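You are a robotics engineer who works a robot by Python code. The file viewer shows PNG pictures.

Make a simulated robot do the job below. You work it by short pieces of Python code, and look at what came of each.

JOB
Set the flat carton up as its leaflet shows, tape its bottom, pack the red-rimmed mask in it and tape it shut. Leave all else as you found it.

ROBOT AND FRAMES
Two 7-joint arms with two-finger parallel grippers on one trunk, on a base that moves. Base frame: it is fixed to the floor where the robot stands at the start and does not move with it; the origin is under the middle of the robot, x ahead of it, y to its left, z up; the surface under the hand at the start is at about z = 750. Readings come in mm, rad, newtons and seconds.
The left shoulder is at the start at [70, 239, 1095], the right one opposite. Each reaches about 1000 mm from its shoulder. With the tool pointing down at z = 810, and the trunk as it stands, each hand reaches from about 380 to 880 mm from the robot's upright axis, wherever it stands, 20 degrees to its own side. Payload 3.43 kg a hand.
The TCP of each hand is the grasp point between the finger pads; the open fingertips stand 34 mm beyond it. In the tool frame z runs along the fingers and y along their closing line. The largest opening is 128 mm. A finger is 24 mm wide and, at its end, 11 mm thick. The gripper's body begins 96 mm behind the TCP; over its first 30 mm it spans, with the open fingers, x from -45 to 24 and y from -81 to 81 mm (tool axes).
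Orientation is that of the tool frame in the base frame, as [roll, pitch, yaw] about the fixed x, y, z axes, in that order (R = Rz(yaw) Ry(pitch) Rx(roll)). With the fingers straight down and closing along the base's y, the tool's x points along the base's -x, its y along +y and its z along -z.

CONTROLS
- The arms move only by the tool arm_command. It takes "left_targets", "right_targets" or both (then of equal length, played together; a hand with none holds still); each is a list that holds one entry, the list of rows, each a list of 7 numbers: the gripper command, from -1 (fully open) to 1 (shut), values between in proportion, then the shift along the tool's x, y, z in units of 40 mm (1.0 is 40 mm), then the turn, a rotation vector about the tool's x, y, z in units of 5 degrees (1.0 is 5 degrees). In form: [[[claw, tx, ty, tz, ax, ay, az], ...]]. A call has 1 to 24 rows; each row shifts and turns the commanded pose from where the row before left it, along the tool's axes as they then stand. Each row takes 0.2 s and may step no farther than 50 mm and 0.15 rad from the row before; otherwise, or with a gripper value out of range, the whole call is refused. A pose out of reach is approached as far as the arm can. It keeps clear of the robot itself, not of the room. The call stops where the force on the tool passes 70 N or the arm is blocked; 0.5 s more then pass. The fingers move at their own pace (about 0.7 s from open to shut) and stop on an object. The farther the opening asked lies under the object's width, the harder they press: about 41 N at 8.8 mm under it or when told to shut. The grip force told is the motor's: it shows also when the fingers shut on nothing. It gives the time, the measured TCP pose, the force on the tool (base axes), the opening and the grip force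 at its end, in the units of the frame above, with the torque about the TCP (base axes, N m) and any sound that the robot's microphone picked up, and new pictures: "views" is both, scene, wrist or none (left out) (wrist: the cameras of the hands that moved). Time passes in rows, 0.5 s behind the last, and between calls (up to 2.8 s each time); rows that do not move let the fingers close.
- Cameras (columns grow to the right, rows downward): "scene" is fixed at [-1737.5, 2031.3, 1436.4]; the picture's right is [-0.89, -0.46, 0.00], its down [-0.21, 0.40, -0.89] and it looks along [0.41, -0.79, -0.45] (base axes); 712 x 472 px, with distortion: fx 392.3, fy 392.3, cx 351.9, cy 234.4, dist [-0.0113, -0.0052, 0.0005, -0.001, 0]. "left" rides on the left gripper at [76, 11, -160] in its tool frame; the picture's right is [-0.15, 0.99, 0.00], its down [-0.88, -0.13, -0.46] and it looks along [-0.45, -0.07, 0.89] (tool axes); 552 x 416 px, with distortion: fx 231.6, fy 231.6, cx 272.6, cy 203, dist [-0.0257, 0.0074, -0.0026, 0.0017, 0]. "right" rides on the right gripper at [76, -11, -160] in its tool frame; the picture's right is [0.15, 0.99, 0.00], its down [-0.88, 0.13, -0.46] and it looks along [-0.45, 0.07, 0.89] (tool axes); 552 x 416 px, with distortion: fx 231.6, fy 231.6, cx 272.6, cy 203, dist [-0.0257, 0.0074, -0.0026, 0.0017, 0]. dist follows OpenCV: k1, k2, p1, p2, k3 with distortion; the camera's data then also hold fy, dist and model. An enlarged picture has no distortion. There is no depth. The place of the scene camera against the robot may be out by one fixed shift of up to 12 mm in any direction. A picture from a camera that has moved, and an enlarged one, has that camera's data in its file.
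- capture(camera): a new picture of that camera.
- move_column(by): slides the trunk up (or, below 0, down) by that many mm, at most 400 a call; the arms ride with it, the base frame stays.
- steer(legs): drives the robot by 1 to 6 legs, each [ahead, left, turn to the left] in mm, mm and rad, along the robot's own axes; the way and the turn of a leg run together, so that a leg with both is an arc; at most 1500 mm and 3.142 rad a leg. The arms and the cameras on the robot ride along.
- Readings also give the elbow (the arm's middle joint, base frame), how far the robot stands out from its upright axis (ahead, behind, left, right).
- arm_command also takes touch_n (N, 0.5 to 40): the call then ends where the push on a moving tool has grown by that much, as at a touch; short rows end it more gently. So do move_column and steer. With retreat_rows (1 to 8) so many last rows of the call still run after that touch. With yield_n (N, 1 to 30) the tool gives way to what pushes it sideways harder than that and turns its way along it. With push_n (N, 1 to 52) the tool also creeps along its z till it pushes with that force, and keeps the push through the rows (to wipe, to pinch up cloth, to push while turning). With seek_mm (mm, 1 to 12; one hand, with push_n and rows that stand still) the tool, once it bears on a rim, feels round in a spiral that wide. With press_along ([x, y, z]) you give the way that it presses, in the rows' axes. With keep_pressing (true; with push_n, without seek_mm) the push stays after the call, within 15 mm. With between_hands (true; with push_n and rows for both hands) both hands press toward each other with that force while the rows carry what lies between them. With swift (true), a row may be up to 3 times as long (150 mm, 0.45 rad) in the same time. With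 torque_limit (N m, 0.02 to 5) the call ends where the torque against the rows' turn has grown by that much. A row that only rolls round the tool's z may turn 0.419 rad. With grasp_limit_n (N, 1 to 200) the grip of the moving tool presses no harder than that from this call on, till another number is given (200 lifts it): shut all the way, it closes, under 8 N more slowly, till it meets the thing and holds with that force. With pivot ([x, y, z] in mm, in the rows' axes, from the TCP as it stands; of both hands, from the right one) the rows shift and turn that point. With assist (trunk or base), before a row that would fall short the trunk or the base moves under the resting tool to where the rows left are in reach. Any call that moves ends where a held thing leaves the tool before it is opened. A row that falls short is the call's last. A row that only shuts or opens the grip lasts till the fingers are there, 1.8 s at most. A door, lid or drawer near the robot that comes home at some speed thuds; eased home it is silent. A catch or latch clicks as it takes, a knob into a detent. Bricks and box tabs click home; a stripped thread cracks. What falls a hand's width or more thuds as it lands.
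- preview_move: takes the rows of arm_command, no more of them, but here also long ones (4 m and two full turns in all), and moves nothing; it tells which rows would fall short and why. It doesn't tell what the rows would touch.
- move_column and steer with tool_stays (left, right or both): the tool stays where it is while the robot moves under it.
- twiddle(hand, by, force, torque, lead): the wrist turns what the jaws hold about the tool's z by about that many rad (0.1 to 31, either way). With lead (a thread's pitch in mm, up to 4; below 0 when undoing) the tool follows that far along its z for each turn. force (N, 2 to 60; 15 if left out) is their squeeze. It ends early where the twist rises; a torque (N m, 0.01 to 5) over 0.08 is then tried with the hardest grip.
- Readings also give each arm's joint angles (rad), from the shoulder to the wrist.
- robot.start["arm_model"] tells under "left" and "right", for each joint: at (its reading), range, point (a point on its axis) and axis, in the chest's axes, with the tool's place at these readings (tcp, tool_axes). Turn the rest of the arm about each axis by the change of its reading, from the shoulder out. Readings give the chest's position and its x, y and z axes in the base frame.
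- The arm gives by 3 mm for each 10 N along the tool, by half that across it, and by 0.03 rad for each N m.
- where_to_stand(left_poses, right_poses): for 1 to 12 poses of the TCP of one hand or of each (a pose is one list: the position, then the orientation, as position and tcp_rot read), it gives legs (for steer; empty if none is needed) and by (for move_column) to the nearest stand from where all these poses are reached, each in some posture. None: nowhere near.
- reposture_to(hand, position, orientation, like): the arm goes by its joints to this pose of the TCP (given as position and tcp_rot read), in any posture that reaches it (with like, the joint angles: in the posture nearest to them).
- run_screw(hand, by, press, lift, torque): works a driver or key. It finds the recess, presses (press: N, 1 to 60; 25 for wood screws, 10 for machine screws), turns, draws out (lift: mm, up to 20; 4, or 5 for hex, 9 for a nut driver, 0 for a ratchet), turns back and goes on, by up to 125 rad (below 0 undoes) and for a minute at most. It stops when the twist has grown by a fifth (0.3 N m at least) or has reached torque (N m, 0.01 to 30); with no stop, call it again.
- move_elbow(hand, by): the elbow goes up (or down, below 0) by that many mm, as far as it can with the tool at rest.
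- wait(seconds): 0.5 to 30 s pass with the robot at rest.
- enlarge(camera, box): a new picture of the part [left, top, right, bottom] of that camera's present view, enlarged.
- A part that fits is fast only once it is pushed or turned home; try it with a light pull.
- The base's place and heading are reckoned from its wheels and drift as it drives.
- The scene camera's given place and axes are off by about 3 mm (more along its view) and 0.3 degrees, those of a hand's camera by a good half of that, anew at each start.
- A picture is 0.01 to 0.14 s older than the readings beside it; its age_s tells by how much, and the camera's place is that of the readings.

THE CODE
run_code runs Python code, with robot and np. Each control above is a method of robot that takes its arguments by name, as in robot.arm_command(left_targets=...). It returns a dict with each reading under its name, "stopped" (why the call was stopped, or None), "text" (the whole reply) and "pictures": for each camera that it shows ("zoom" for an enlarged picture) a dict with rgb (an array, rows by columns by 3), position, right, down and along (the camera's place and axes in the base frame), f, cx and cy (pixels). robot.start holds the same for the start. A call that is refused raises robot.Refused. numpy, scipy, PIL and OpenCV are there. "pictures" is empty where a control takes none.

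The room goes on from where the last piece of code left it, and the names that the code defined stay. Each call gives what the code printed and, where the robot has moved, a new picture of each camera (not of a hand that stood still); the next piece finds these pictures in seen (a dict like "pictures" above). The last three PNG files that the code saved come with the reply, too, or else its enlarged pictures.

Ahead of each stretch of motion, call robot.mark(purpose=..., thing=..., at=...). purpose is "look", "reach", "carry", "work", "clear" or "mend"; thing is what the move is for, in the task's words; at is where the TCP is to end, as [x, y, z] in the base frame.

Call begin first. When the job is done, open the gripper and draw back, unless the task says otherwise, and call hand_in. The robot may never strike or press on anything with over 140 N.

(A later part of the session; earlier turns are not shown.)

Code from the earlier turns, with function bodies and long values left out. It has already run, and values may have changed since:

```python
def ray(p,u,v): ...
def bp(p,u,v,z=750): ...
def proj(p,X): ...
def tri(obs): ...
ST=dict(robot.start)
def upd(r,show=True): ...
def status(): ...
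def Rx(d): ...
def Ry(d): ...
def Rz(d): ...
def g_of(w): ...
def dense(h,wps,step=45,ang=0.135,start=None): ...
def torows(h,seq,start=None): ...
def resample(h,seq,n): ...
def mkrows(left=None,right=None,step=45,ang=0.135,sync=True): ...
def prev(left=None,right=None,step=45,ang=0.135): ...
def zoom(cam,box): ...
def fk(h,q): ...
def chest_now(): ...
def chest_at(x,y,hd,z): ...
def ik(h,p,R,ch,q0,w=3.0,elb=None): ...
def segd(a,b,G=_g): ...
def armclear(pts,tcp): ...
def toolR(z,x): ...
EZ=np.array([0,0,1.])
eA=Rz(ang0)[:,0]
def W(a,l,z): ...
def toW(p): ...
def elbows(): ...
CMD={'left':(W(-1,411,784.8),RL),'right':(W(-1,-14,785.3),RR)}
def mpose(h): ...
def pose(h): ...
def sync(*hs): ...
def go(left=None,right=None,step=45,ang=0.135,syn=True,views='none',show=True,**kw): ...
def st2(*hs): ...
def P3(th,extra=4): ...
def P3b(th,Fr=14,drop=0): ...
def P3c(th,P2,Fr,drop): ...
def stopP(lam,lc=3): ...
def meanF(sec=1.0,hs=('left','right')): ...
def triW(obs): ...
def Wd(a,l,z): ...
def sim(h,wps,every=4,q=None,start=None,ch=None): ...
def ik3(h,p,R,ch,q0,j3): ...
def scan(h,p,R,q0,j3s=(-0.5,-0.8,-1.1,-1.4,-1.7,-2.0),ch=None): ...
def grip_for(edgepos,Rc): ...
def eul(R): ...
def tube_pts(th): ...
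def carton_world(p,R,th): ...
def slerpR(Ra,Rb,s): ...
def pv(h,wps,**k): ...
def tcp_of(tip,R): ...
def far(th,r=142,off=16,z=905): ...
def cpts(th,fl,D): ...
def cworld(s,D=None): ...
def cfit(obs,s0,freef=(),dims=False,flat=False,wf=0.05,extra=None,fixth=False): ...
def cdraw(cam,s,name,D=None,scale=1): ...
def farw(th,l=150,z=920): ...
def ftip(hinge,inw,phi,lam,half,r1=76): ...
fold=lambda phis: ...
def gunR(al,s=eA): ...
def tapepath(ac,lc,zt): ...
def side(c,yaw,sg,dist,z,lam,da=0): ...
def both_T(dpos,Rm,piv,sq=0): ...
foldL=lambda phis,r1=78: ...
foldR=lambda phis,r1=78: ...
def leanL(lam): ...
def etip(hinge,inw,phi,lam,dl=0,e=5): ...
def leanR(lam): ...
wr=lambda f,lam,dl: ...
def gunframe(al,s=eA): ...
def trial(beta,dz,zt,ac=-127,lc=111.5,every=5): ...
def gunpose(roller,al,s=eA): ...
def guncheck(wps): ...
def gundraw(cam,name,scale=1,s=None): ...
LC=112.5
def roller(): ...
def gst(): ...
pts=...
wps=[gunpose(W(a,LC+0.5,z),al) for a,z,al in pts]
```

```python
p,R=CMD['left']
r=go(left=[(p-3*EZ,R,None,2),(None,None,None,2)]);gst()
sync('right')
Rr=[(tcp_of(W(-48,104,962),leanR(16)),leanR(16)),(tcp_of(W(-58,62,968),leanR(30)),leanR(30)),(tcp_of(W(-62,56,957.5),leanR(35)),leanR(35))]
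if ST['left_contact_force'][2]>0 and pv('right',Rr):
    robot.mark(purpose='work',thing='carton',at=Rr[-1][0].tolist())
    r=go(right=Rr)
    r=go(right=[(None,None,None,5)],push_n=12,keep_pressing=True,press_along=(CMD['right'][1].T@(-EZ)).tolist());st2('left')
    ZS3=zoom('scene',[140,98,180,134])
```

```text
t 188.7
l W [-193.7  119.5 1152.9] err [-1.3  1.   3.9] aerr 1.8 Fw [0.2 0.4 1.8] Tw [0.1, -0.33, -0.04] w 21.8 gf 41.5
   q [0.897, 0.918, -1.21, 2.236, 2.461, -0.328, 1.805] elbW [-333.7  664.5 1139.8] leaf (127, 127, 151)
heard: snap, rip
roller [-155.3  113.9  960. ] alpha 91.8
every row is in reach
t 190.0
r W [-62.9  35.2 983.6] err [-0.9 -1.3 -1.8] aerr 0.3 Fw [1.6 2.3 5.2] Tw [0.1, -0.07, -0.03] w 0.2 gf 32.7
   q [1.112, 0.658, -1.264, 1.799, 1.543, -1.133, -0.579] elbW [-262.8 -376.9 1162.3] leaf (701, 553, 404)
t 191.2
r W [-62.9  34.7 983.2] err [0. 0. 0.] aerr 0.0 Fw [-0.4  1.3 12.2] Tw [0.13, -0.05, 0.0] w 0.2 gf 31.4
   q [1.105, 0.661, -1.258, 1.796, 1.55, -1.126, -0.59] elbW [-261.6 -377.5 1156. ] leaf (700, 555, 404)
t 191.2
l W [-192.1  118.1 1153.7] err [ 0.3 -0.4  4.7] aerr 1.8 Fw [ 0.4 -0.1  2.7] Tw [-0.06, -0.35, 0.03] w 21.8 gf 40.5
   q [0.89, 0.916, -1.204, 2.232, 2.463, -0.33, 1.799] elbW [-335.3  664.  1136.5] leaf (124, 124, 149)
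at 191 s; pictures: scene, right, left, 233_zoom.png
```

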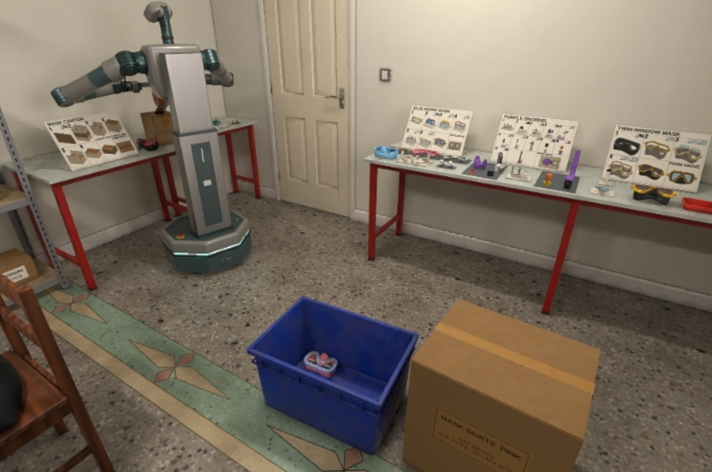

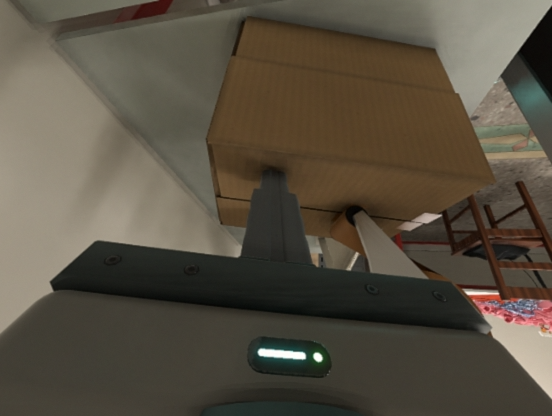

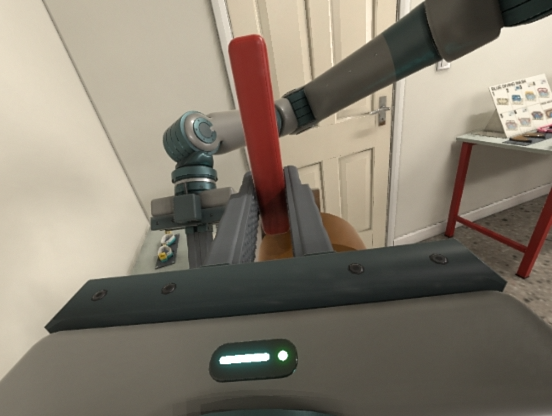

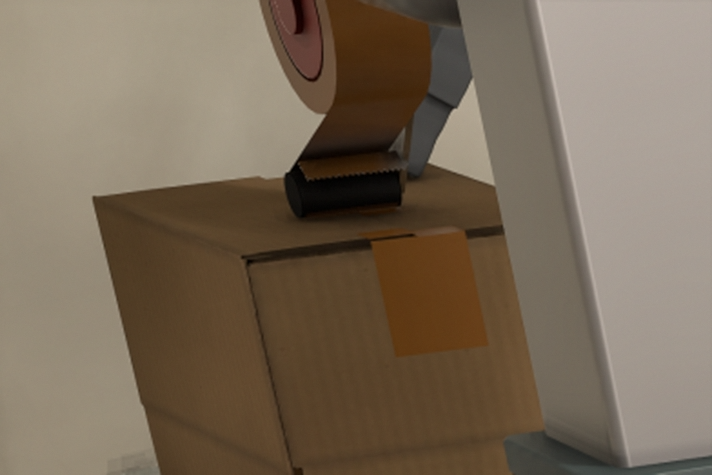

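```python
robot.mark(purpose='mend',thing='tape on the bottom of the carton',at=gunpose(W(-269,LC,896),92)[0].tolist())
r=go(left=[(*gunpose(W(-162,LC,967),90),None,3),(None,None,None,1)]);gst();st2('right')
ZS3=zoom('scene',[140,98,180,134]);ZR=zoom('right',[200,130,480,270])
```

```text
t 192.5
l W [-197.2  118.1 1164.2] err [-2.8  0.1  3.2] aerr 1.2 Fw [-0.8  0.4 -5.2] Tw [0.03, -0.06, 0.02] w 21.8 gf 41.0
   q [0.932, 0.925, -1.229, 2.255, 2.456, -0.309, 1.841] elbW [-330.1  666.4 1146.9] leaf (133, 133, 159)
roller [-160.9  112.8  970.9] alpha 91.1
t 192.5
r W [-62.3  35.1 983.5] err [0.6 0.4 0.3] aerr 0.1 Fw [ 0.3  1.1 11.7] Tw [0.17, -0.02, 0.04] w 0.2 gf 31.9
   q [1.107, 0.661, -1.258, 1.798, 1.55, -1.127, -0.588] elbW [-263.6 -377.4 1157.9] leaf (700, 555, 404)
at 192 s; pictures: scene, left, 236_zoom.png, 237_zoom.png
```

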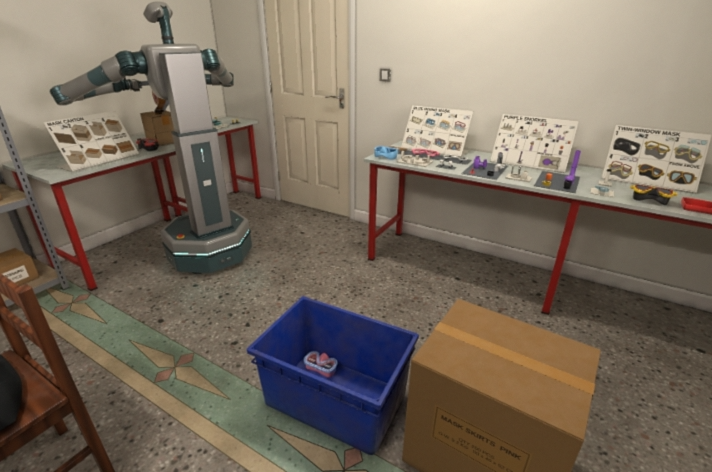

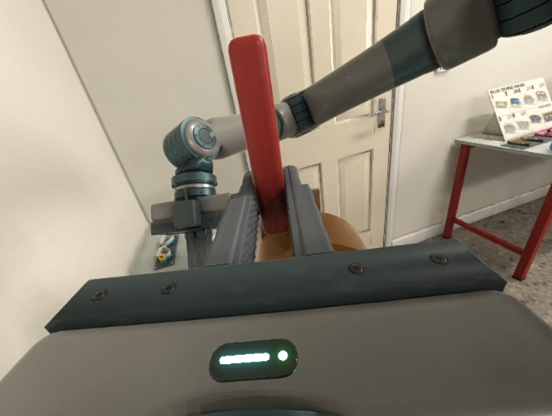

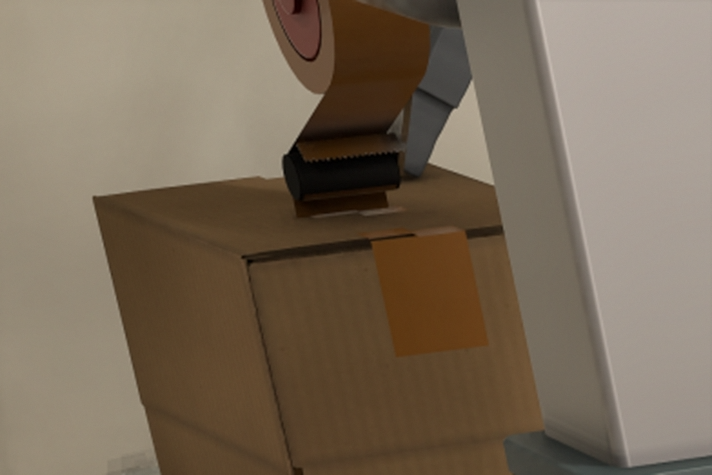

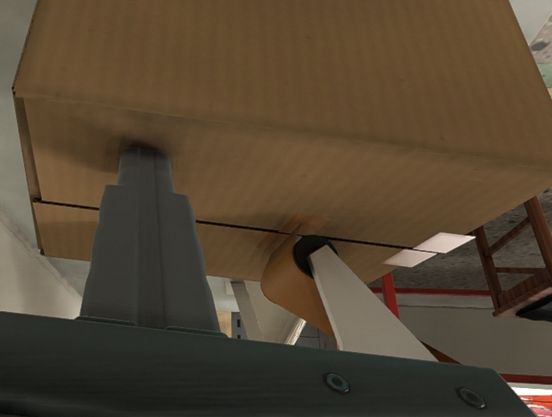

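```python
wps=[gunpose(W(-205,LC,971),91),gunpose(W(-250,LC,971),92),gunpose(W(-272,LC,950),92),gunpose(W(-273,LC,920),92),gunpose(W(-271,LC,893),92.5)]
r=go(left=wps+[(None,None,None,1)],step=30);gst();st2('right')
ZS3=zoom('scene',[140,98,180,134]);ZR=zoom('right',[272,130,552,270])
```

```text
t 194.2
l W [-295.2  117.8 1157.4] err [0. 0. 0.] aerr 0.0 Fw [ 0.1  0.6 -4.2] Tw [0.03, -0.06, 0.0] w 21.8 gf 41.0
   q [0.97, 1.009, -1.447, 2.515, 2.288, -0.077, 1.869] elbW [-348.7  687.5 1166.2] leaf (154, 154, 166)
left hand out of reach, approached as far as the arm can: row 5 (row 5: joint 4 at its end (1 is at the shoulder); short by 8.0 mm and 0.0 rad)
roller [-252.5  112.5  965.4] alpha 93.1
t 194.2
r W [-62.2  35.1 983.5] err [0.7 0.5 0.3] aerr 0.2 Fw [-1.  -1.6 12.3] Tw [0.11, 0.05, 0.01] w 0.2 gf 32.1
   q [1.107, 0.66, -1.258, 1.792, 1.552, -1.129, -0.59] elbW [-260.9 -375.  1154.9] leaf (700, 556, 404)
at 194 s; pictures: scene, left, 240_zoom.png, 241_zoom.png
```

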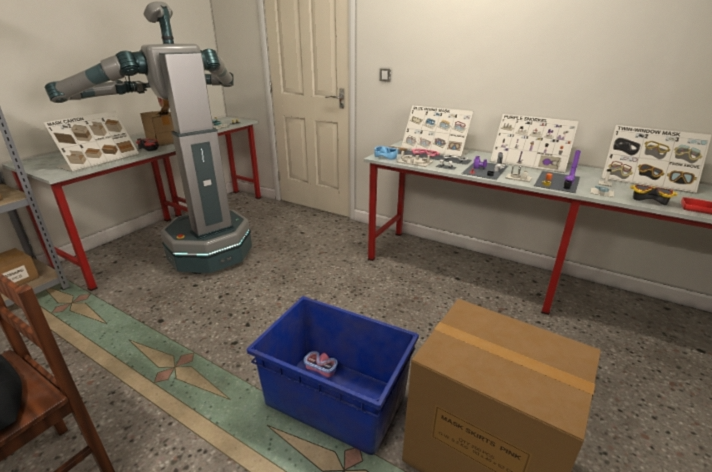

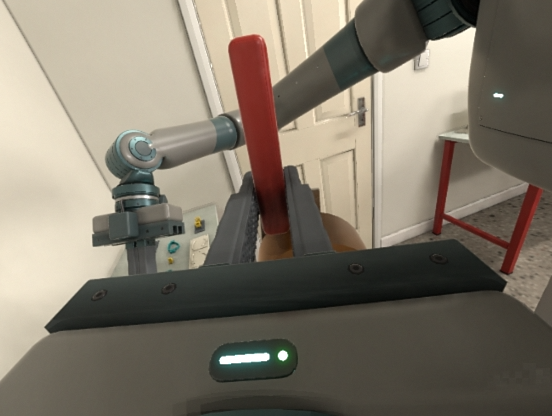

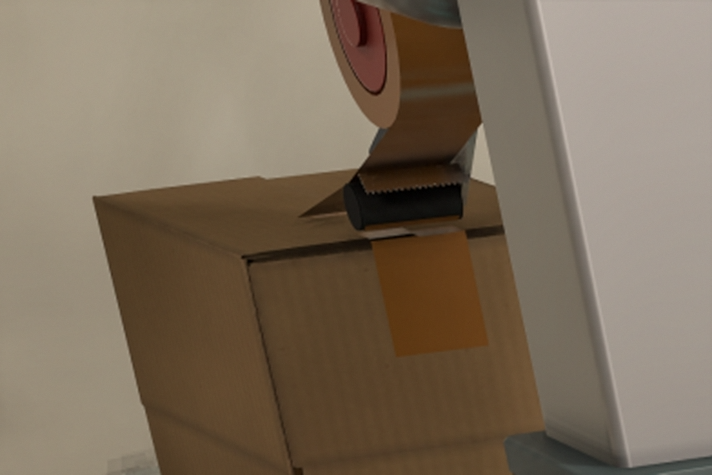

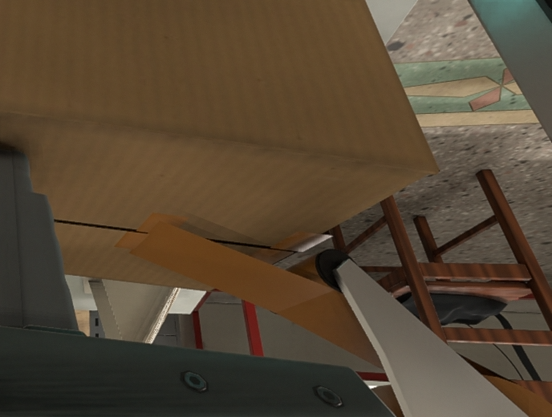

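```python
wps=[gunpose(W(-260,LC,966),88),gunpose(W(-269,LC,955),85),gunpose(W(-271,LC,925),86),gunpose(W(-270,LC,893),88)]
if pv('left',wps):
    r=go(left=wps,step=30);gst()
    if not r['bad']:
        sync('left')
        r=go(left=[gunpose(W(-247,LC,893),88.5)],step=1.5,touch_n=4);gst();st2('right')
ZS3=zoom('scene',[140,98,180,134]);ZR=zoom('right',[272,130,552,270])
```

```text
every row is in reach
t 196.0
l W [-295.9  117.  1090.6] err [-0.3 -1.   2.6] aerr 0.1 Fw [ 0.5 -0.  -4.8] Tw [0.02, -0.09, 0.0] w 21.8 gf 41.2
   q [0.66, 0.967, -1.278, 2.4, 2.318, -0.206, 1.749] elbW [-393.3  674.9 1100.7] leaf (113, 109, 112)
heard: snap
roller [-270.7  111.3  895.5] alpha 87.9
t 198.8
l W [-283.   117.5 1087.6] err [0. 0. 0.] aerr 0.0 Fw [-1.7 -0.6 -4.5] Tw [0.02, 0.22, 0.01] w 21.8 gf 41.1
   q [0.665, 0.958, -1.253, 2.367, 2.335, -0.243, 1.756] elbW [-387.2  674.1 1097.6] leaf (110, 100, 104)
heard: rip
stopped in row 12 (left hand): the force on the tool changed by as much as was asked; the commanded pose now lies on the row's line, as far along as the tool got
roller [-259.3  112.7  892.3] alpha 87.4
t 198.8
r W [-61.4  35.1 983. ] err [ 1.5  0.5 -0.2] aerr 0.1 Fw [ 1.1  0.3 12.1] Tw [0.15, -0.02, -0.02] w 0.2 gf 31.0
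   q [1.107, 0.66, -1.258, 1.794, 1.548, -1.127, -0.588] elbW [-260.9 -375.  1154.9] leaf (700, 555, 404)
at 199 s; pictures: scene, left, 246_zoom.png, 247_zoom.png
```

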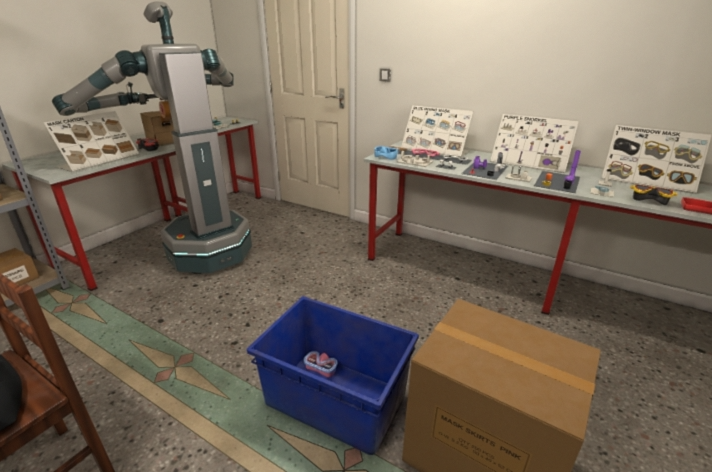

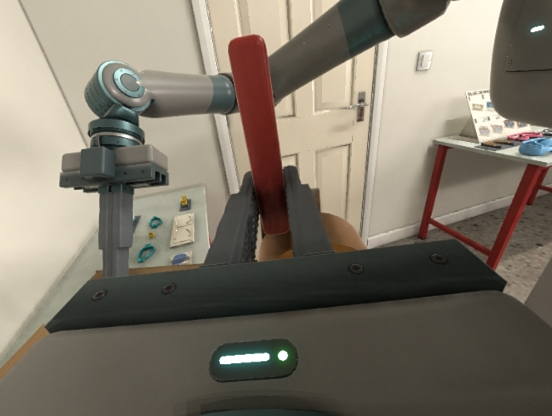

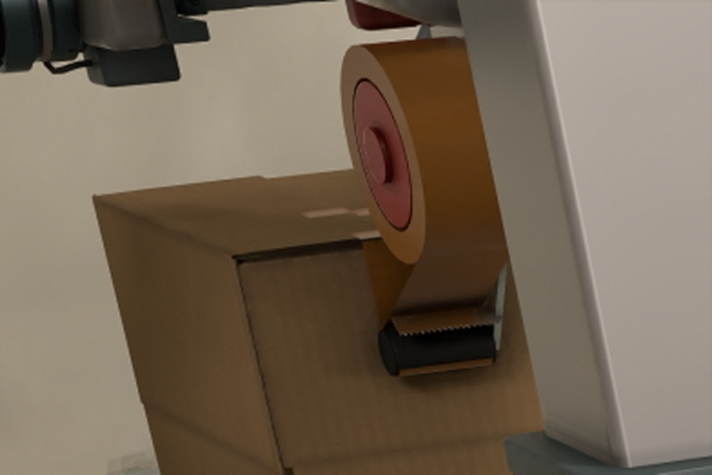

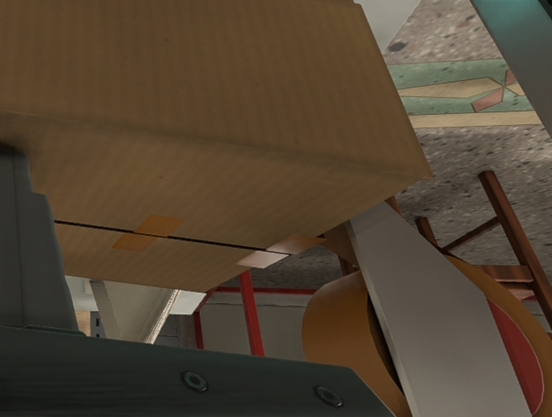

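```python
Rf_=robot.capture(camera='right')['pictures']['right']
print([toW(bp(ZR,*uv,949)) for uv in[(55,222),(160,236),(268,251),(430,177)]])
ZR2_=zoom('right',[190,110,330,240])
```

```text
[array([-101.1,  114.8,  949. ]), array([-165.6,  115.3,  949. ]), array([-234.8,  116.6,  949. ]), array([-247.9,   25.7,  949. ])]
at 199 s; pictures: 250_zoom.png
```

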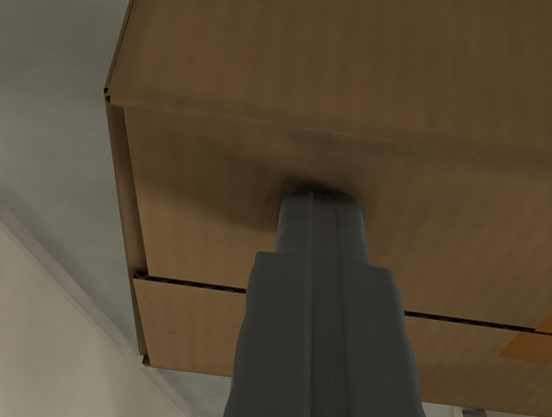

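```python
print(toW(bp(ZR2_,140,277,949)),toW(bp(ZR2_,106,95,947)))
LC=113.5
pts=[(-253,892.5,88),(-252,896,88),(-252,904,88),(-252,913,87.5),(-252,922,87),(-252,931,86.5),(-252,939,86),(-251.5,945,86),(-250,949.5,85.5),(-247.5,952.5,85),(-244,954,85),(-239,954.5,84.5),(-232,954.5,84),(-224,954.5,83)]
wps=[gunpose(W(a,LC,z),al) for a,z,al in pts]
if pv('left',wps):
    robot.mark(purpose='work',thing='tape on the bottom of the carton',at=wps[-1][0].tolist())
    r=go(left=wps+[(None,None,None,2)]);gst();st2('right')
    ZS3=zoom('scene',[140,98,180,134])
```

```text
[ -6.1 113.  949. ] [ -6.2  23.5 947. ]
every row is in reach
t 202.4
l W [-234.1  120.9 1156.3] err [-1.5  1.9  5.3] aerr 1.6 Fw [-1.9  0.2  7.3] Tw [0.01, -0.04, -0.02] w 21.8 gf 40.8
   q [0.874, 0.962, -1.243, 2.346, 2.416, -0.253, 1.946] elbW [-350.1  677.9 1143.8] leaf (131, 131, 145)
heard: rip, rip
roller [-220.4  113.6  960.1] alpha 84.5
t 202.4
r W [-61.   35.2 983. ] err [ 1.9  0.5 -0.2] aerr 0.3 Fw [ 3.1  0.2 11.9] Tw [0.13, -0.09, -0.02] w 0.2 gf 31.6
   q [1.105, 0.66, -1.258, 1.796, 1.545, -1.124, -0.588] elbW [-261.1 -378.9 1157.7] leaf (700, 554, 404)
at 202 s; pictures: scene, left, 253_zoom.png
```

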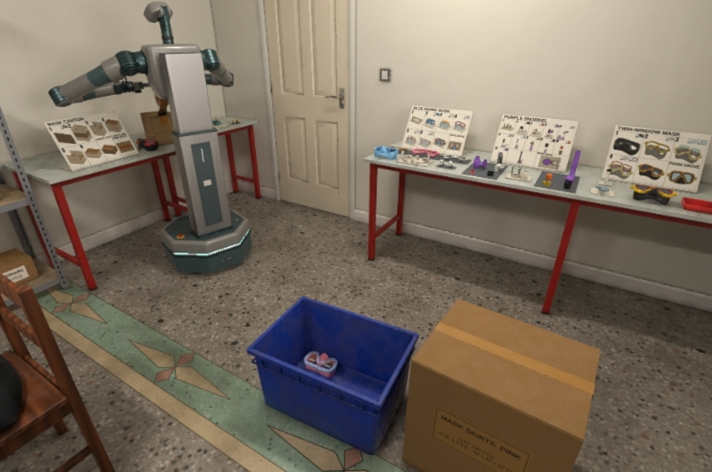

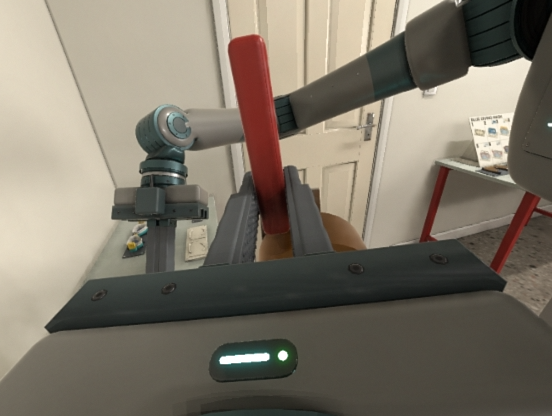

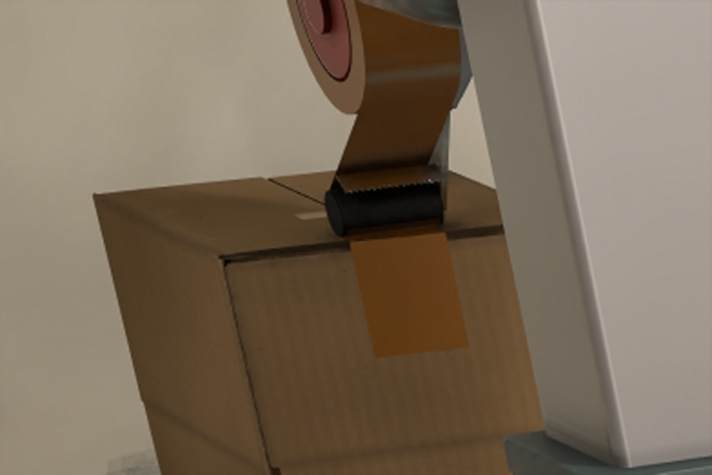

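```python
ZR=zoom('right',[190,110,500,270])
```

```text
at 202 s; pictures: 255_zoom.png
```

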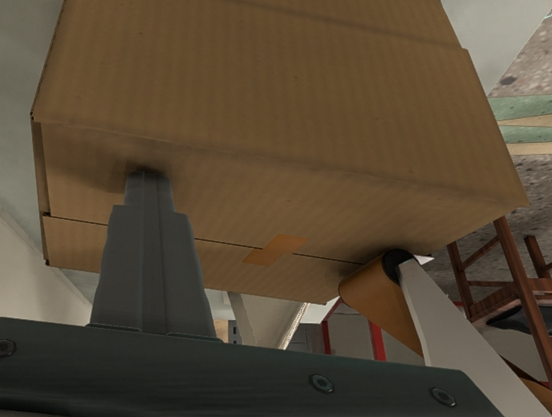

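```python
print('seam',[toW(bp(ZR,*uv,948.5)) for uv in[(46,215),(105,225),(197,239),(280,252),(345,262)]])
print('corners FR,NR,FL',[toW(bp(ZR,*uv,947.5)) for uv in[(32,117),(528,206),(47,265)]])
print('roller right end',toW(bp(ZR,398,264,960)))
```

```text
seam [array([ -3. , 109.7, 948.5]), array([-40.3, 112.6, 948.5]), array([-100.9,  115.1,  948.5]), array([-158.1,  118. ,  948.5]), array([-204.6,  120. ,  948.5])]
corners FR,NR,FL [array([ -5.9,  21.7, 947.5]), array([-250.7,   33.4,  947.5]), array([  5.7, 199.2, 947.5])]
roller right end [-219.6   90.4  960. ]
at 202 s; pictures: none, as the robot has not moved
```

```python
def gp2(a,l,z,al,yaw): return gunpose(W(a,l,z),al,Rz(yaw)@eA)
top=[gp2(-224+216*t,113.5-2.5*t,954.5-1.0*t,83-36*t,-2.5*min(1,t*1.5)) for t in np.linspace(0,1,13)[1:]]
AL=43
cor=[gp2(a,111,z,al,-2.5) for a,z,al in[(-4,953.2,46),(0,952,45),(3,949.5,44),(5,946,43.5),(5.5,941,AL),(5.5,934,AL),(5.5,926,AL),(5.5,918,AL),(5.5,910,AL),(5.5,902,AL),(5.5,894,AL)]]
sim('left',top+cor,every=4)
pv('left',top[3::4]+cor[4::3])
```

```text
0 [-204.2  118.8 1151.1] [0.89, 0.93, -1.21, 2.24, 2.48, -0.34, 1.98] 0.0 0.0 elbW [-338.1  664.6 1139.2] wr [-203.   354.8 1151. ] (125, 125, 144)
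4 [ -91.2  116.8 1146.1] [0.97, 0.79, -1.18, 1.87, 2.64, -0.59, 2.07] 0.0 0.0 elbW [-289.9  621.5 1136.6] wr [ -84.9  352.7 1146. ] (120, 120, 200)
8 [  19.8  113.6 1132.7] [1.07, 0.61, -1.2, 1.42, 2.73, -0.86, 2.17] 0.0 0.0 elbW [-235.9  558.1 1143.6] wr [  30.   349.3 1132.6] (133, 133, 289)
12 [ 107.6  111.6 1115.3] [1.16, 0.41, -1.22, 0.92, 2.78, -1.13, 2.24] 0.0 0.0 elbW [-191.1  478.5 1157.9] wr [ 117.8  347.4 1115.2] (153, 153, 365)
16 [ 125.4  111.3 1097. ] [1.17, 0.33, -1.23, 0.74, 2.8, -1.22, 2.24] 0.0 0.0 elbW [-181.6  447.3 1157.7] wr [ 135.6  347.1 1097. ] (153, 153, 378)
20 [ 125.4  111.3 1066. ] [1.15, 0.29, -1.23, 0.64, 2.79, -1.27, 2.18] 0.0 0.0 elbW [-182.3  430.3 1145.8] wr [ 135.6  347.1 1066. ] (140, 140, 373)
22 [ 125.4  111.3 1050. ] [1.13, 0.26, -1.23, 0.58, 2.79, -1.31, 2.15] 0.0 0.0 elbW [-182.3  418.9 1140.5] wr [ 135.6  347.1 1050. ] (133, 133, 371)
every row is in reach
at 202 s; pictures: scene
```

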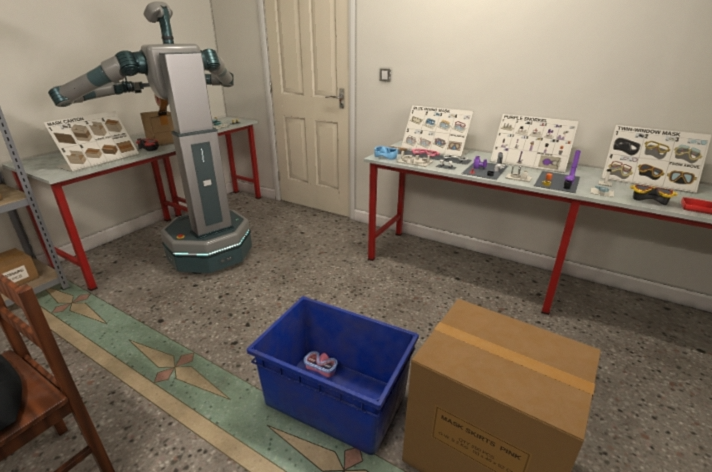

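```python
robot.mark(purpose='work',thing='tape on the bottom of the carton',at=top[-1][0].tolist())
r=go(left=top[:6]+[(None,None,None,2)],step=30);gst();st2('right')
if not r['bad'] and ST['left_contact_force'][2]>1 and 'snap' not in r['text']:
    r=go(left=top[6:11]+[(None,None,None,2)],step=30);gst();st2('right')
ZS3=zoom('scene',[136,94,180,134]);ZR=zoom('right',[170,110,500,280])
```

```text
t 204.4
l W [ -63.   120.  1149.4] err [0.2 4.  5.9] aerr 1.4 Fw [-1.2 -0.  -0.7] Tw [0.04, 0.03, 0.0] w 21.8 gf 40.8
   q [0.911, 0.73, -1.035, 1.803, 2.499, -0.677, 2.231] elbW [-286.   603.4 1113.4] leaf (98, 98, 220)
heard: rip, rip
roller [-112.1  114.7  958.9] alpha 66.1
t 204.4
r W [-61.   35.2 983. ] err [ 1.9  0.5 -0.2] aerr 0.3 Fw [ 2.5  0.6 12.8] Tw [0.14, -0.1, -0.05] w 0.2 gf 32.4
   q [1.107, 0.661, -1.258, 1.799, 1.545, -1.126, -0.585] elbW [-262.9 -377.3 1153.7] leaf (701, 555, 404)
at 204 s; pictures: scene, left, 259_zoom.png, 260_zoom.png
```

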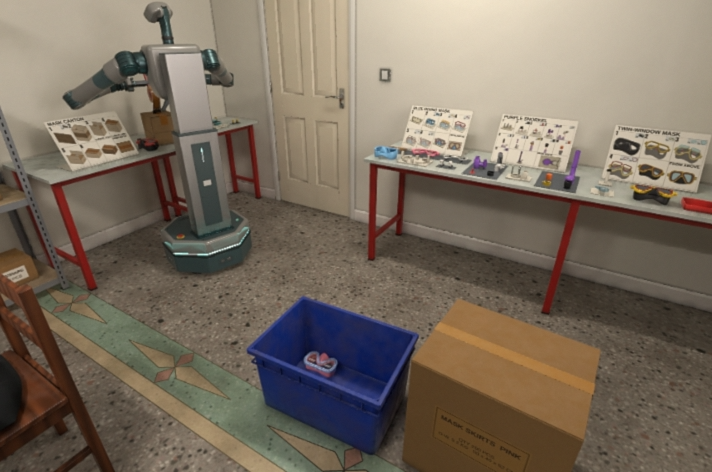

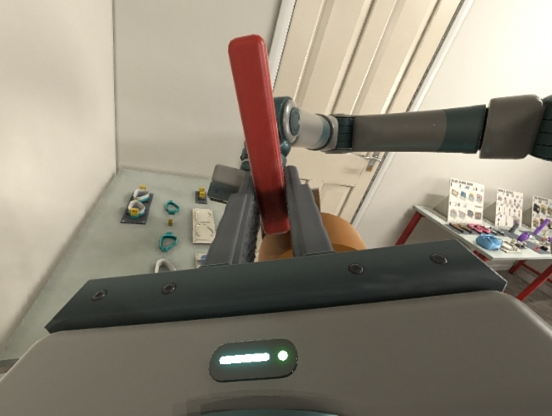

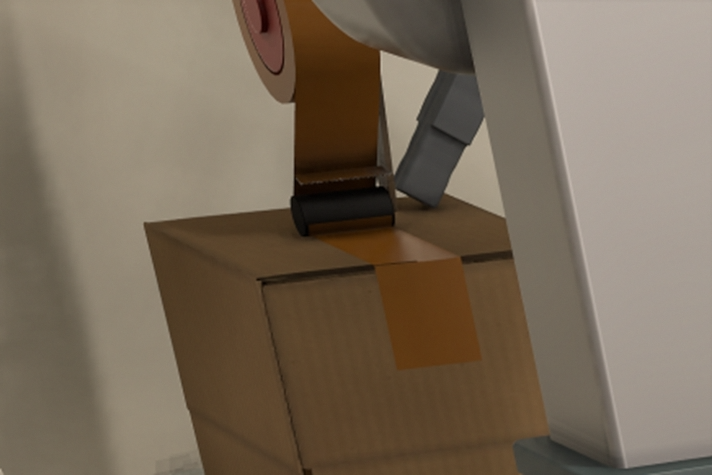

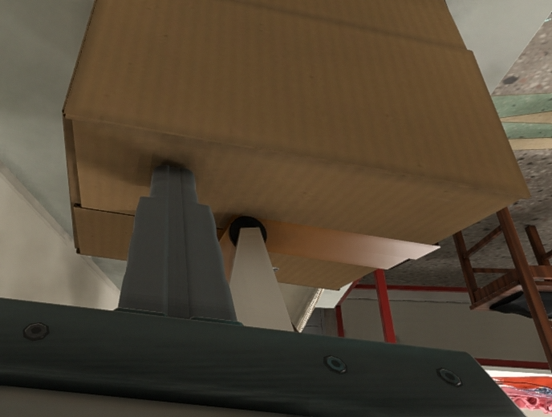

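```python
sync('left');r0=roller()
pa=(gunR(56).T@(-EZ)).tolist()
r=go(left=[(None,None,None,2)]+[gp2(r0[0]+(-12-r0[0])*t,r0[1]+(112-r0[1])*t,r0[2],66-20*t,-1.9-0.6*t) for t in np.linspace(0,1,9)[1:]]+[(None,None,None,2)],push_n=7,press_along=pa);gst();st2('right')
ZS3=zoom('scene',[136,94,180,134]);ZR=zoom('right',[170,110,500,280])
```

```text
t 207.1
l W [  97.5  110.  1121. ] err [0. 0. 0.] aerr 0.0 Fw [-0.7  0.2  0.9] Tw [0.03, 0.45, 0.04] w 21.8 gf 41.1
   q [1.089, 0.419, -1.058, 1.031, 2.608, -1.103, 2.363] elbW [-202.3  488.  1134.9] leaf (129, 129, 355)
heard: snap, rip
roller [-16.2 109.6 960.4] alpha 45.3
t 207.1
r W [-60.9  35.  982.9] err [ 2.   0.3 -0.3] aerr 0.3 Fw [ 1.3 -0.3 12.1] Tw [0.1, -0.08, -0.06] w 0.2 gf 31.3
   q [1.107, 0.661, -1.258, 1.799, 1.545, -1.126, -0.585] elbW [-262.9 -377.3 1153.7] leaf (701, 556, 405)
at 207 s; pictures: scene, left, 263_zoom.png, 264_zoom.png
```

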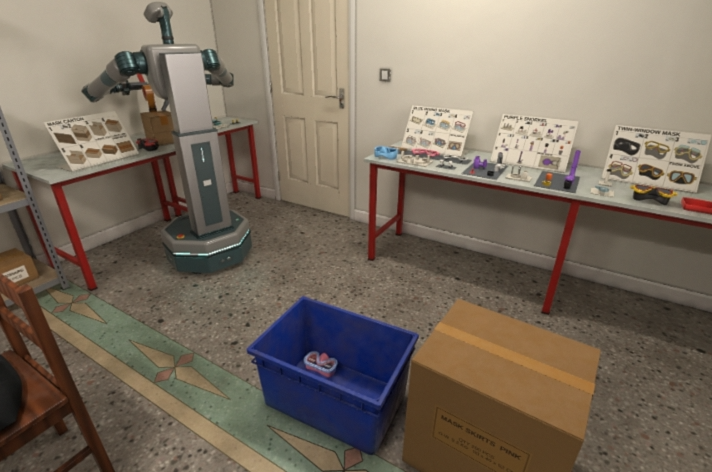

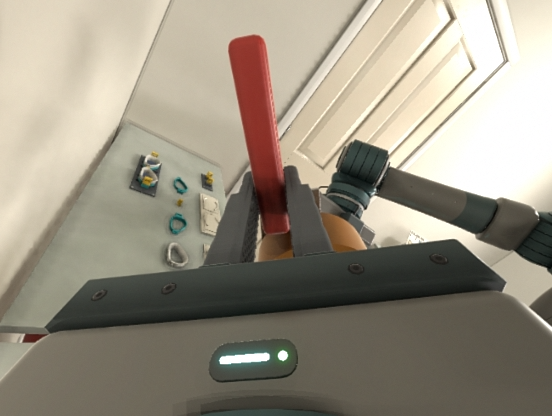

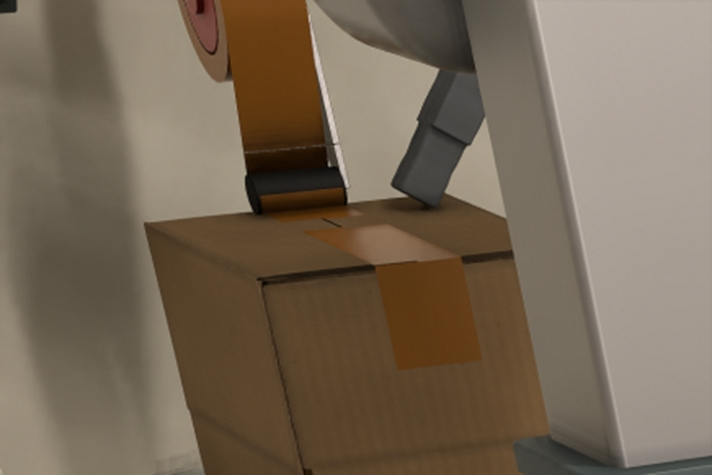

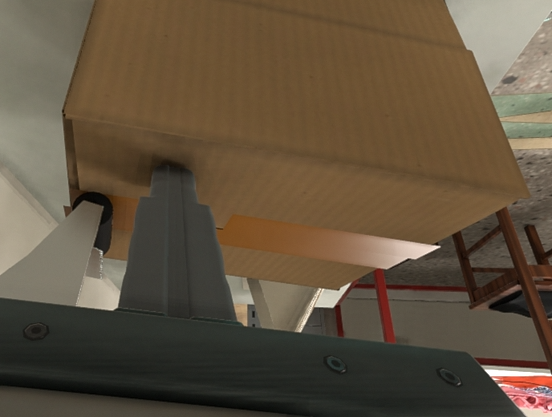

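```python
LF=109.6
pts=[(-15,957.5,45),(-9,957.3,45),(-3,957.3,44.5),(0.5,957.5,44),(3.5,956,43.5),(5,953,43),(5,948,43),(5,942,43),(5,935,43),(5,927,43),(5,919,43),(5,911,43),(5,903,43),(5,896,43)]
cor=[gp2(a,LF,z,al,-2.5) for a,z,al in pts]
robot.mark(purpose='work',thing='tape on the bottom of the carton',at=cor[-1][0].tolist())
r=go(left=cor+[(None,None,None,2)]);gst();st2('right')
ZS3=zoom('scene',[130,90,180,134]);ZR=zoom('right',[100,80,400,280])
```

```text
t 210.4
l W [ 127.2  110.4 1050.3] err [ 2.3  0.6 -1.7] aerr 2.3 Fw [ 3.7 -0.4 -3.9] Tw [-0.01, -0.71, -0.03] w 21.8 gf 40.7
   q [1.044, 0.234, -0.86, 0.632, 2.423, -1.337, 2.231] elbW [-192.7  415.8 1116.1] leaf (107, 107, 370)
heard: rip
roller [ 13.5 109.8 889.7] alpha 45.3
t 210.4
r W [-61.   34.9 982.9] err [ 2.   0.2 -0.3] aerr 0.2 Fw [ 0.2  1.5 12.8] Tw [0.16, -0.07, 0.01] w 0.2 gf 31.5
   q [1.105, 0.661, -1.258, 1.801, 1.545, -1.124, -0.585] elbW [-265.6 -376.2 1157. ] leaf (700, 555, 405)
at 210 s; pictures: scene, left, 267_zoom.png, 268_zoom.png
```

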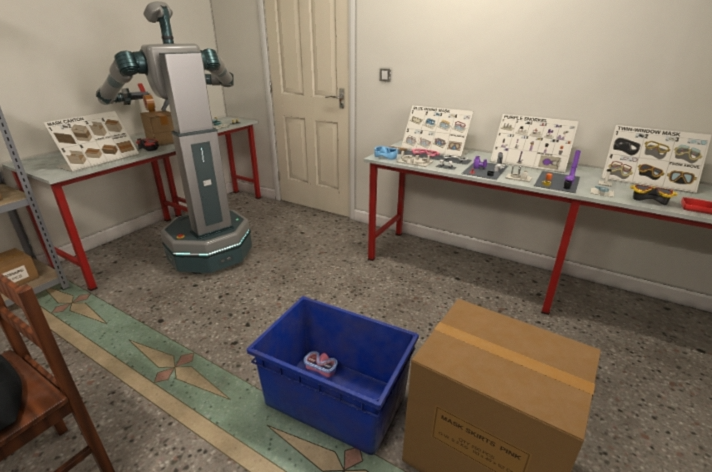

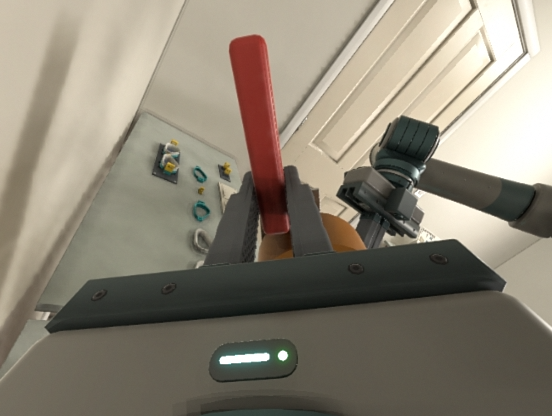

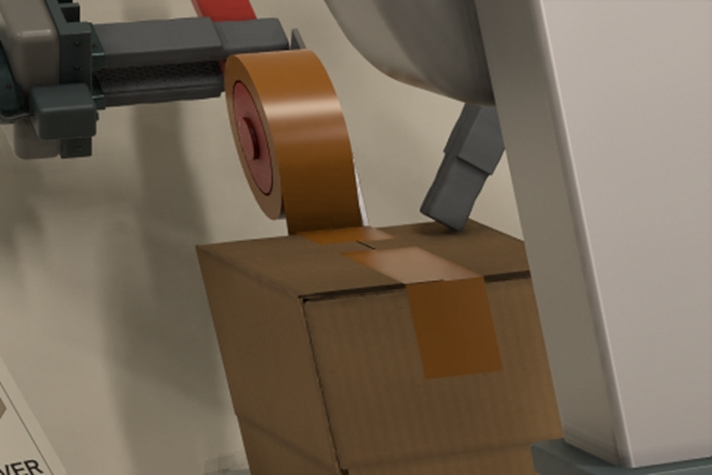

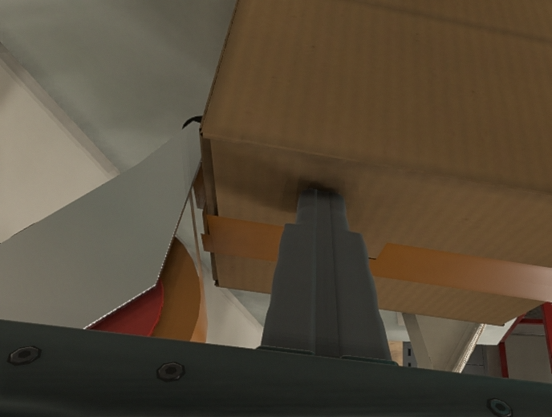

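```python
wps=[gp2(5+0.2*(al-43),LF,896,al,-2.5) for al in(46,49,52,55)]
robot.mark(purpose='work',thing='tape on the bottom of the carton',at=wps[-1][0].tolist())
r=go(left=wps+[(None,None,None,2)]);gst();st2('right')
ZR=zoom('right',[100,80,300,260])
```

```text
t 211.7
l W [  94.9  112.9 1072.4] err [ 2.6  1.5 -1.1] aerr 2.3 Fw [ 5.6 -0.1 -1.9] Tw [0.02, -0.85, -0.09] w 21.8 gf 41.0
   q [0.958, 0.34, -0.826, 0.958, 2.375, -1.206, 2.169] elbW [-219.9  457.4 1090.5] leaf (80, 80, 341)
heard: snap
roller [ 17.  111.5 891.7] alpha 57.3
t 211.7
r W [-62.7  35.7 983.1] err [ 0.2  1.1 -0.1] aerr 0.2 Fw [-2.6  0.7 13.4] Tw [0.14, 0.06, 0.06] w 0.2 gf 32.1
   q [1.105, 0.661, -1.258, 1.799, 1.55, -1.127, -0.586] elbW [-265.6 -376.2 1157. ] leaf (700, 555, 403)
at 212 s; pictures: scene, left, 271_zoom.png
```

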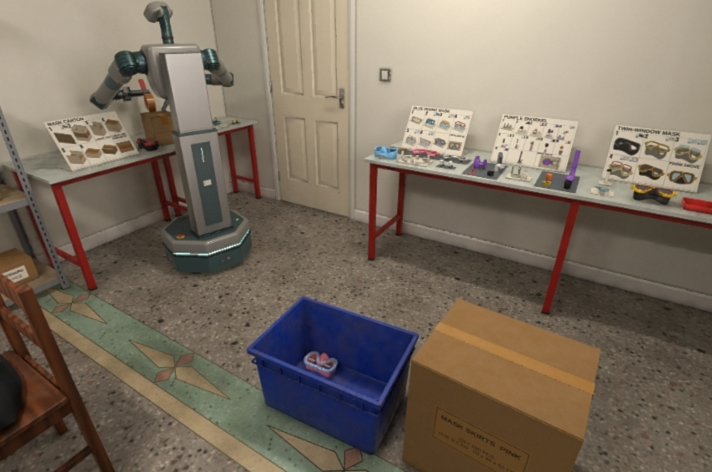

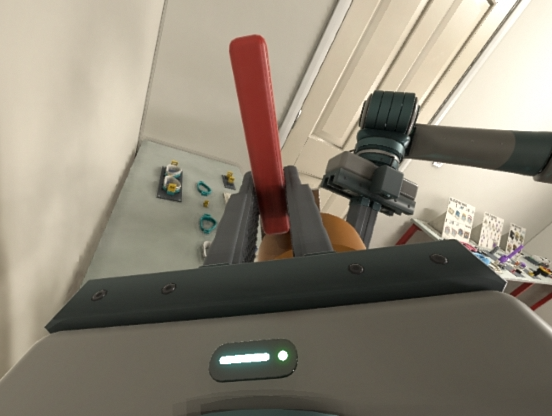

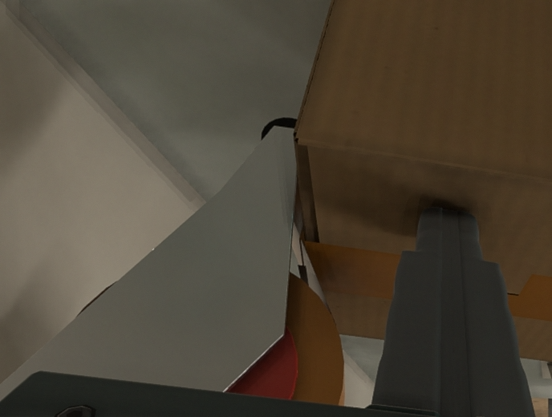

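```python
wps=[gp2(22,LF,898,53,-2.5),gp2(30,LF,930,54,-2.5),gp2(26,LF,975,57,-2.5),gp2(-20,LF+2,992,64,-2.5)]
robot.mark(purpose='clear',thing='tape gun',at=wps[-1][0].tolist())
r=go(left=wps,step=35);gst()
robot.mark(purpose='mend',thing='tape on the bottom of the carton',at=wps[-1][0].tolist())
r=upd(robot.move_elbow(hand='left',by=70),False);st2();gst()
ZS3=zoom('scene',[130,90,180,134]);ZR=zoom('right',[170,80,530,280])
```

```text
t 214.1
l W [  35.6  115.2 1177.8] err [-0.5  0.5 -2.8] aerr 1.1 Fw [ 1.8 -0.2 -4.1] Tw [-0.01, -0.24, 0.01] w 21.8 gf 41.0
   q [0.953, 0.497, -0.799, 1.419, 2.328, -1.014, 2.349] elbW [-240.9  526.5 1101.6] leaf (92, 92, 323)
roller [-16.9 112.3 988.2] alpha 65.1
t 215.7
l W [  35.   117.4 1177.5] err [-1.1  2.7 -3.1] aerr 1.0 Fw [ 0.9 -0.1 -5. ] Tw [-0.01, -0.18, 0.02] w 21.8 gf 40.7
   q [1.178, 0.618, -1.239, 1.421, 2.775, -0.855, 2.059] elbW [-223.2  563.5 1175.4] leaf (170, 170, 323)
r W [-62.6  35.6 983.1] err [ 0.3  1.  -0.1] aerr 0.1 Fw [-1.6  0.8 11.5] Tw [0.08, 0.03, -0.01] w 0.2 gf 31.9
   q [1.107, 0.661, -1.257, 1.799, 1.55, -1.131, -0.585] elbW [-259.9 -377.2 1153.9] leaf (700, 555, 403)
roller [-17.9 114.5 988. ] alpha 65.0
at 216 s; pictures: scene, left, 275_zoom.png, 276_zoom.png
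```

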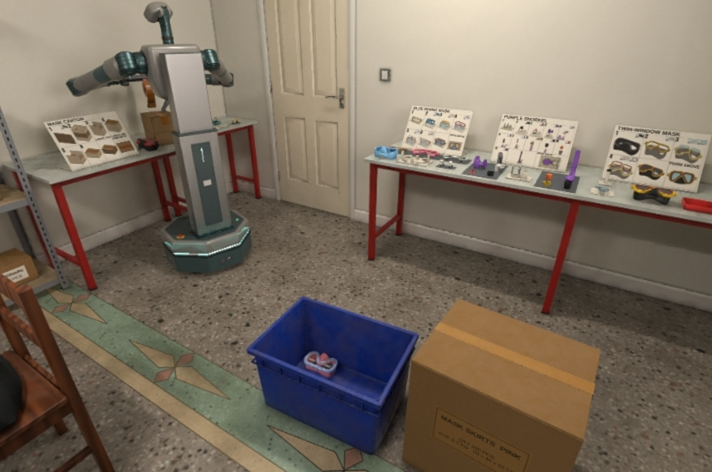

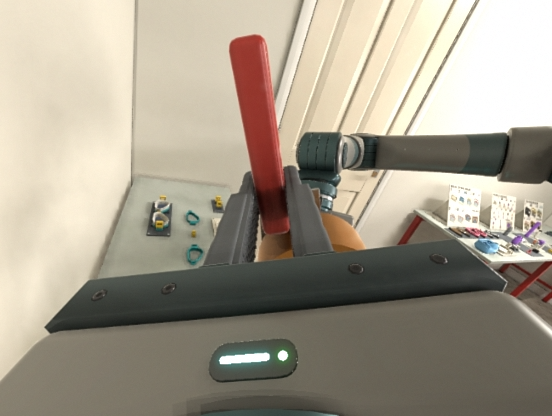

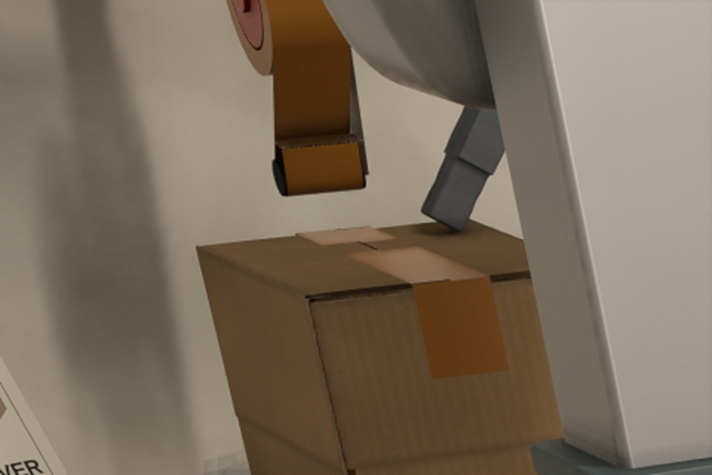

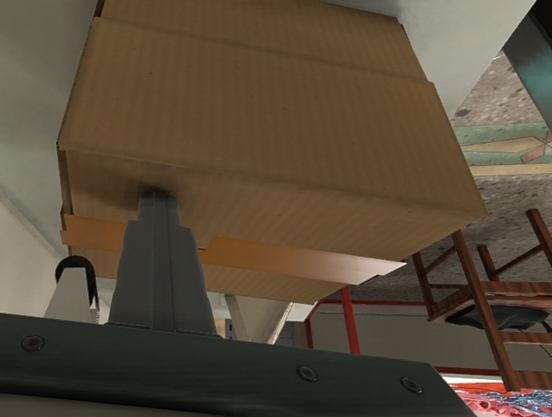

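```python
FR,NR=[toW(bp(ZR,*uv,947.5)) for uv in[(58,147),(486,214)]];print(FR,NR)
yw=np.degrees(np.arctan2(FR[1]-NR[1],FR[0]-NR[0]));print('yaw',yw)
sx=np.array([np.cos(np.radians(yw)),np.sin(np.radians(yw)),0]);sy=np.array([-sx[1],sx[0],0])
CC=(FR+NR)/2+sy*86;print('centre',CC)
def gc(x,z,al,y=-1.5):
    q=CC+sx*x+sy*y; return gp2(q[0],q[1],z,al,yw)
sync('left')
wps=[gc(-60,985,80),gc(-128,975,84),gc(-143,955,84),gc(-145,925,86),gc(-144,891,88)]
sim('left',wps,every=3)
if pv('left',wps):
    r=go(left=wps,step=35);gst()
    if not r['bad']:
        sync('left')
        r=go(left=[gc(-120,891,88.5)],step=1.5,touch_n=4);gst();st2('right')
        print('x',(roller()-CC)@sx,'y',(roller()-CC)@sy)
```

```text
[ -6.2  21.2 947.5] [-247.5   26.1  947.5]
yaw -1.1639351769849917
centre [-125.1  109.6  947.5]
0 [  -8.6  116.9 1178.3] [1.14, 0.69, -1.23, 1.59, 2.75, -0.76, 2.04] 0.0 0.0 elbW [-242.6  587.3 1171. ] wr [   0.9  352.7 1178.6] (160, 160, 286)
3 [-139.6  115.3 1180.8] [1.04, 0.87, -1.25, 2.07, 2.65, -0.45, 1.97] 0.0 0.0 elbW [-298.4  646.3 1166.5] wr [-133.7  351.3 1181. ] (150, 150, 196)
6 [-265.   116.5 1171.3] [0.99, 0.99, -1.37, 2.43, 2.49, -0.17, 1.91] 0.0 0.0 elbW [-340.   681.1 1171.3] wr [-260.2  352.4 1171.3] (156, 156, 165)
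9 [-294.6  117.1 1086. ] [0.67, 0.97, -1.28, 2.37, 2.42, -0.24, 1.65] 0.0 0.0 elbW [-388.5  676.1 1103.1] wr [-289.9  353.  1086. ] (112, 100, 103)
every row is in reach
t 219.2
l W [-296.2  116.6 1086.1] err [-1.6 -0.5  0.1] aerr 0.5 Fw [ 0.2  0.5 -3.9] Tw [0.04, -0.1, 0.01] w 21.8 gf 40.6
   q [0.543, 0.932, -1.121, 2.388, 2.11, -0.309, 1.965] elbW [-408.6  669.4 1074. ] leaf (110, 105, 109)
roller [-272.4  110.9  890.9] alpha 87.5
t 222.2
l W [-281.3  115.4 1085.7] err [0. 0. 0.] aerr 0.0 Fw [-2.8  1.5 -3.9] Tw [0.09, 0.35, -0.07] w 21.8 gf 41.1
   q [0.531, 0.915, -1.079, 2.351, 2.15, -0.349, 1.941] elbW [-407.   667.9 1068.5] leaf (107, 95, 100)
heard: rip
stopped in row 13 (left hand): the force on the tool changed by as much as was asked; the commanded pose now lies on the row's line, as far along as the tool got
roller [-258.5  108.7  890.4] alpha 87.2
t 222.2
r W [-62.5  35.9 983.1] err [ 0.4  1.2 -0.1] aerr 0.1 Fw [ 0.7  1.6 10.6] Tw [0.1, 0.05, 0.0] w 0.2 gf 31.7
   q [1.108, 0.66, -1.257, 1.794, 1.552, -1.131, -0.588] elbW [-261.6 -380.2 1156.9] leaf (700, 554, 403)
x -133.34832099764333 y -3.622680439949076
at 222 s; pictures: scene, left
```

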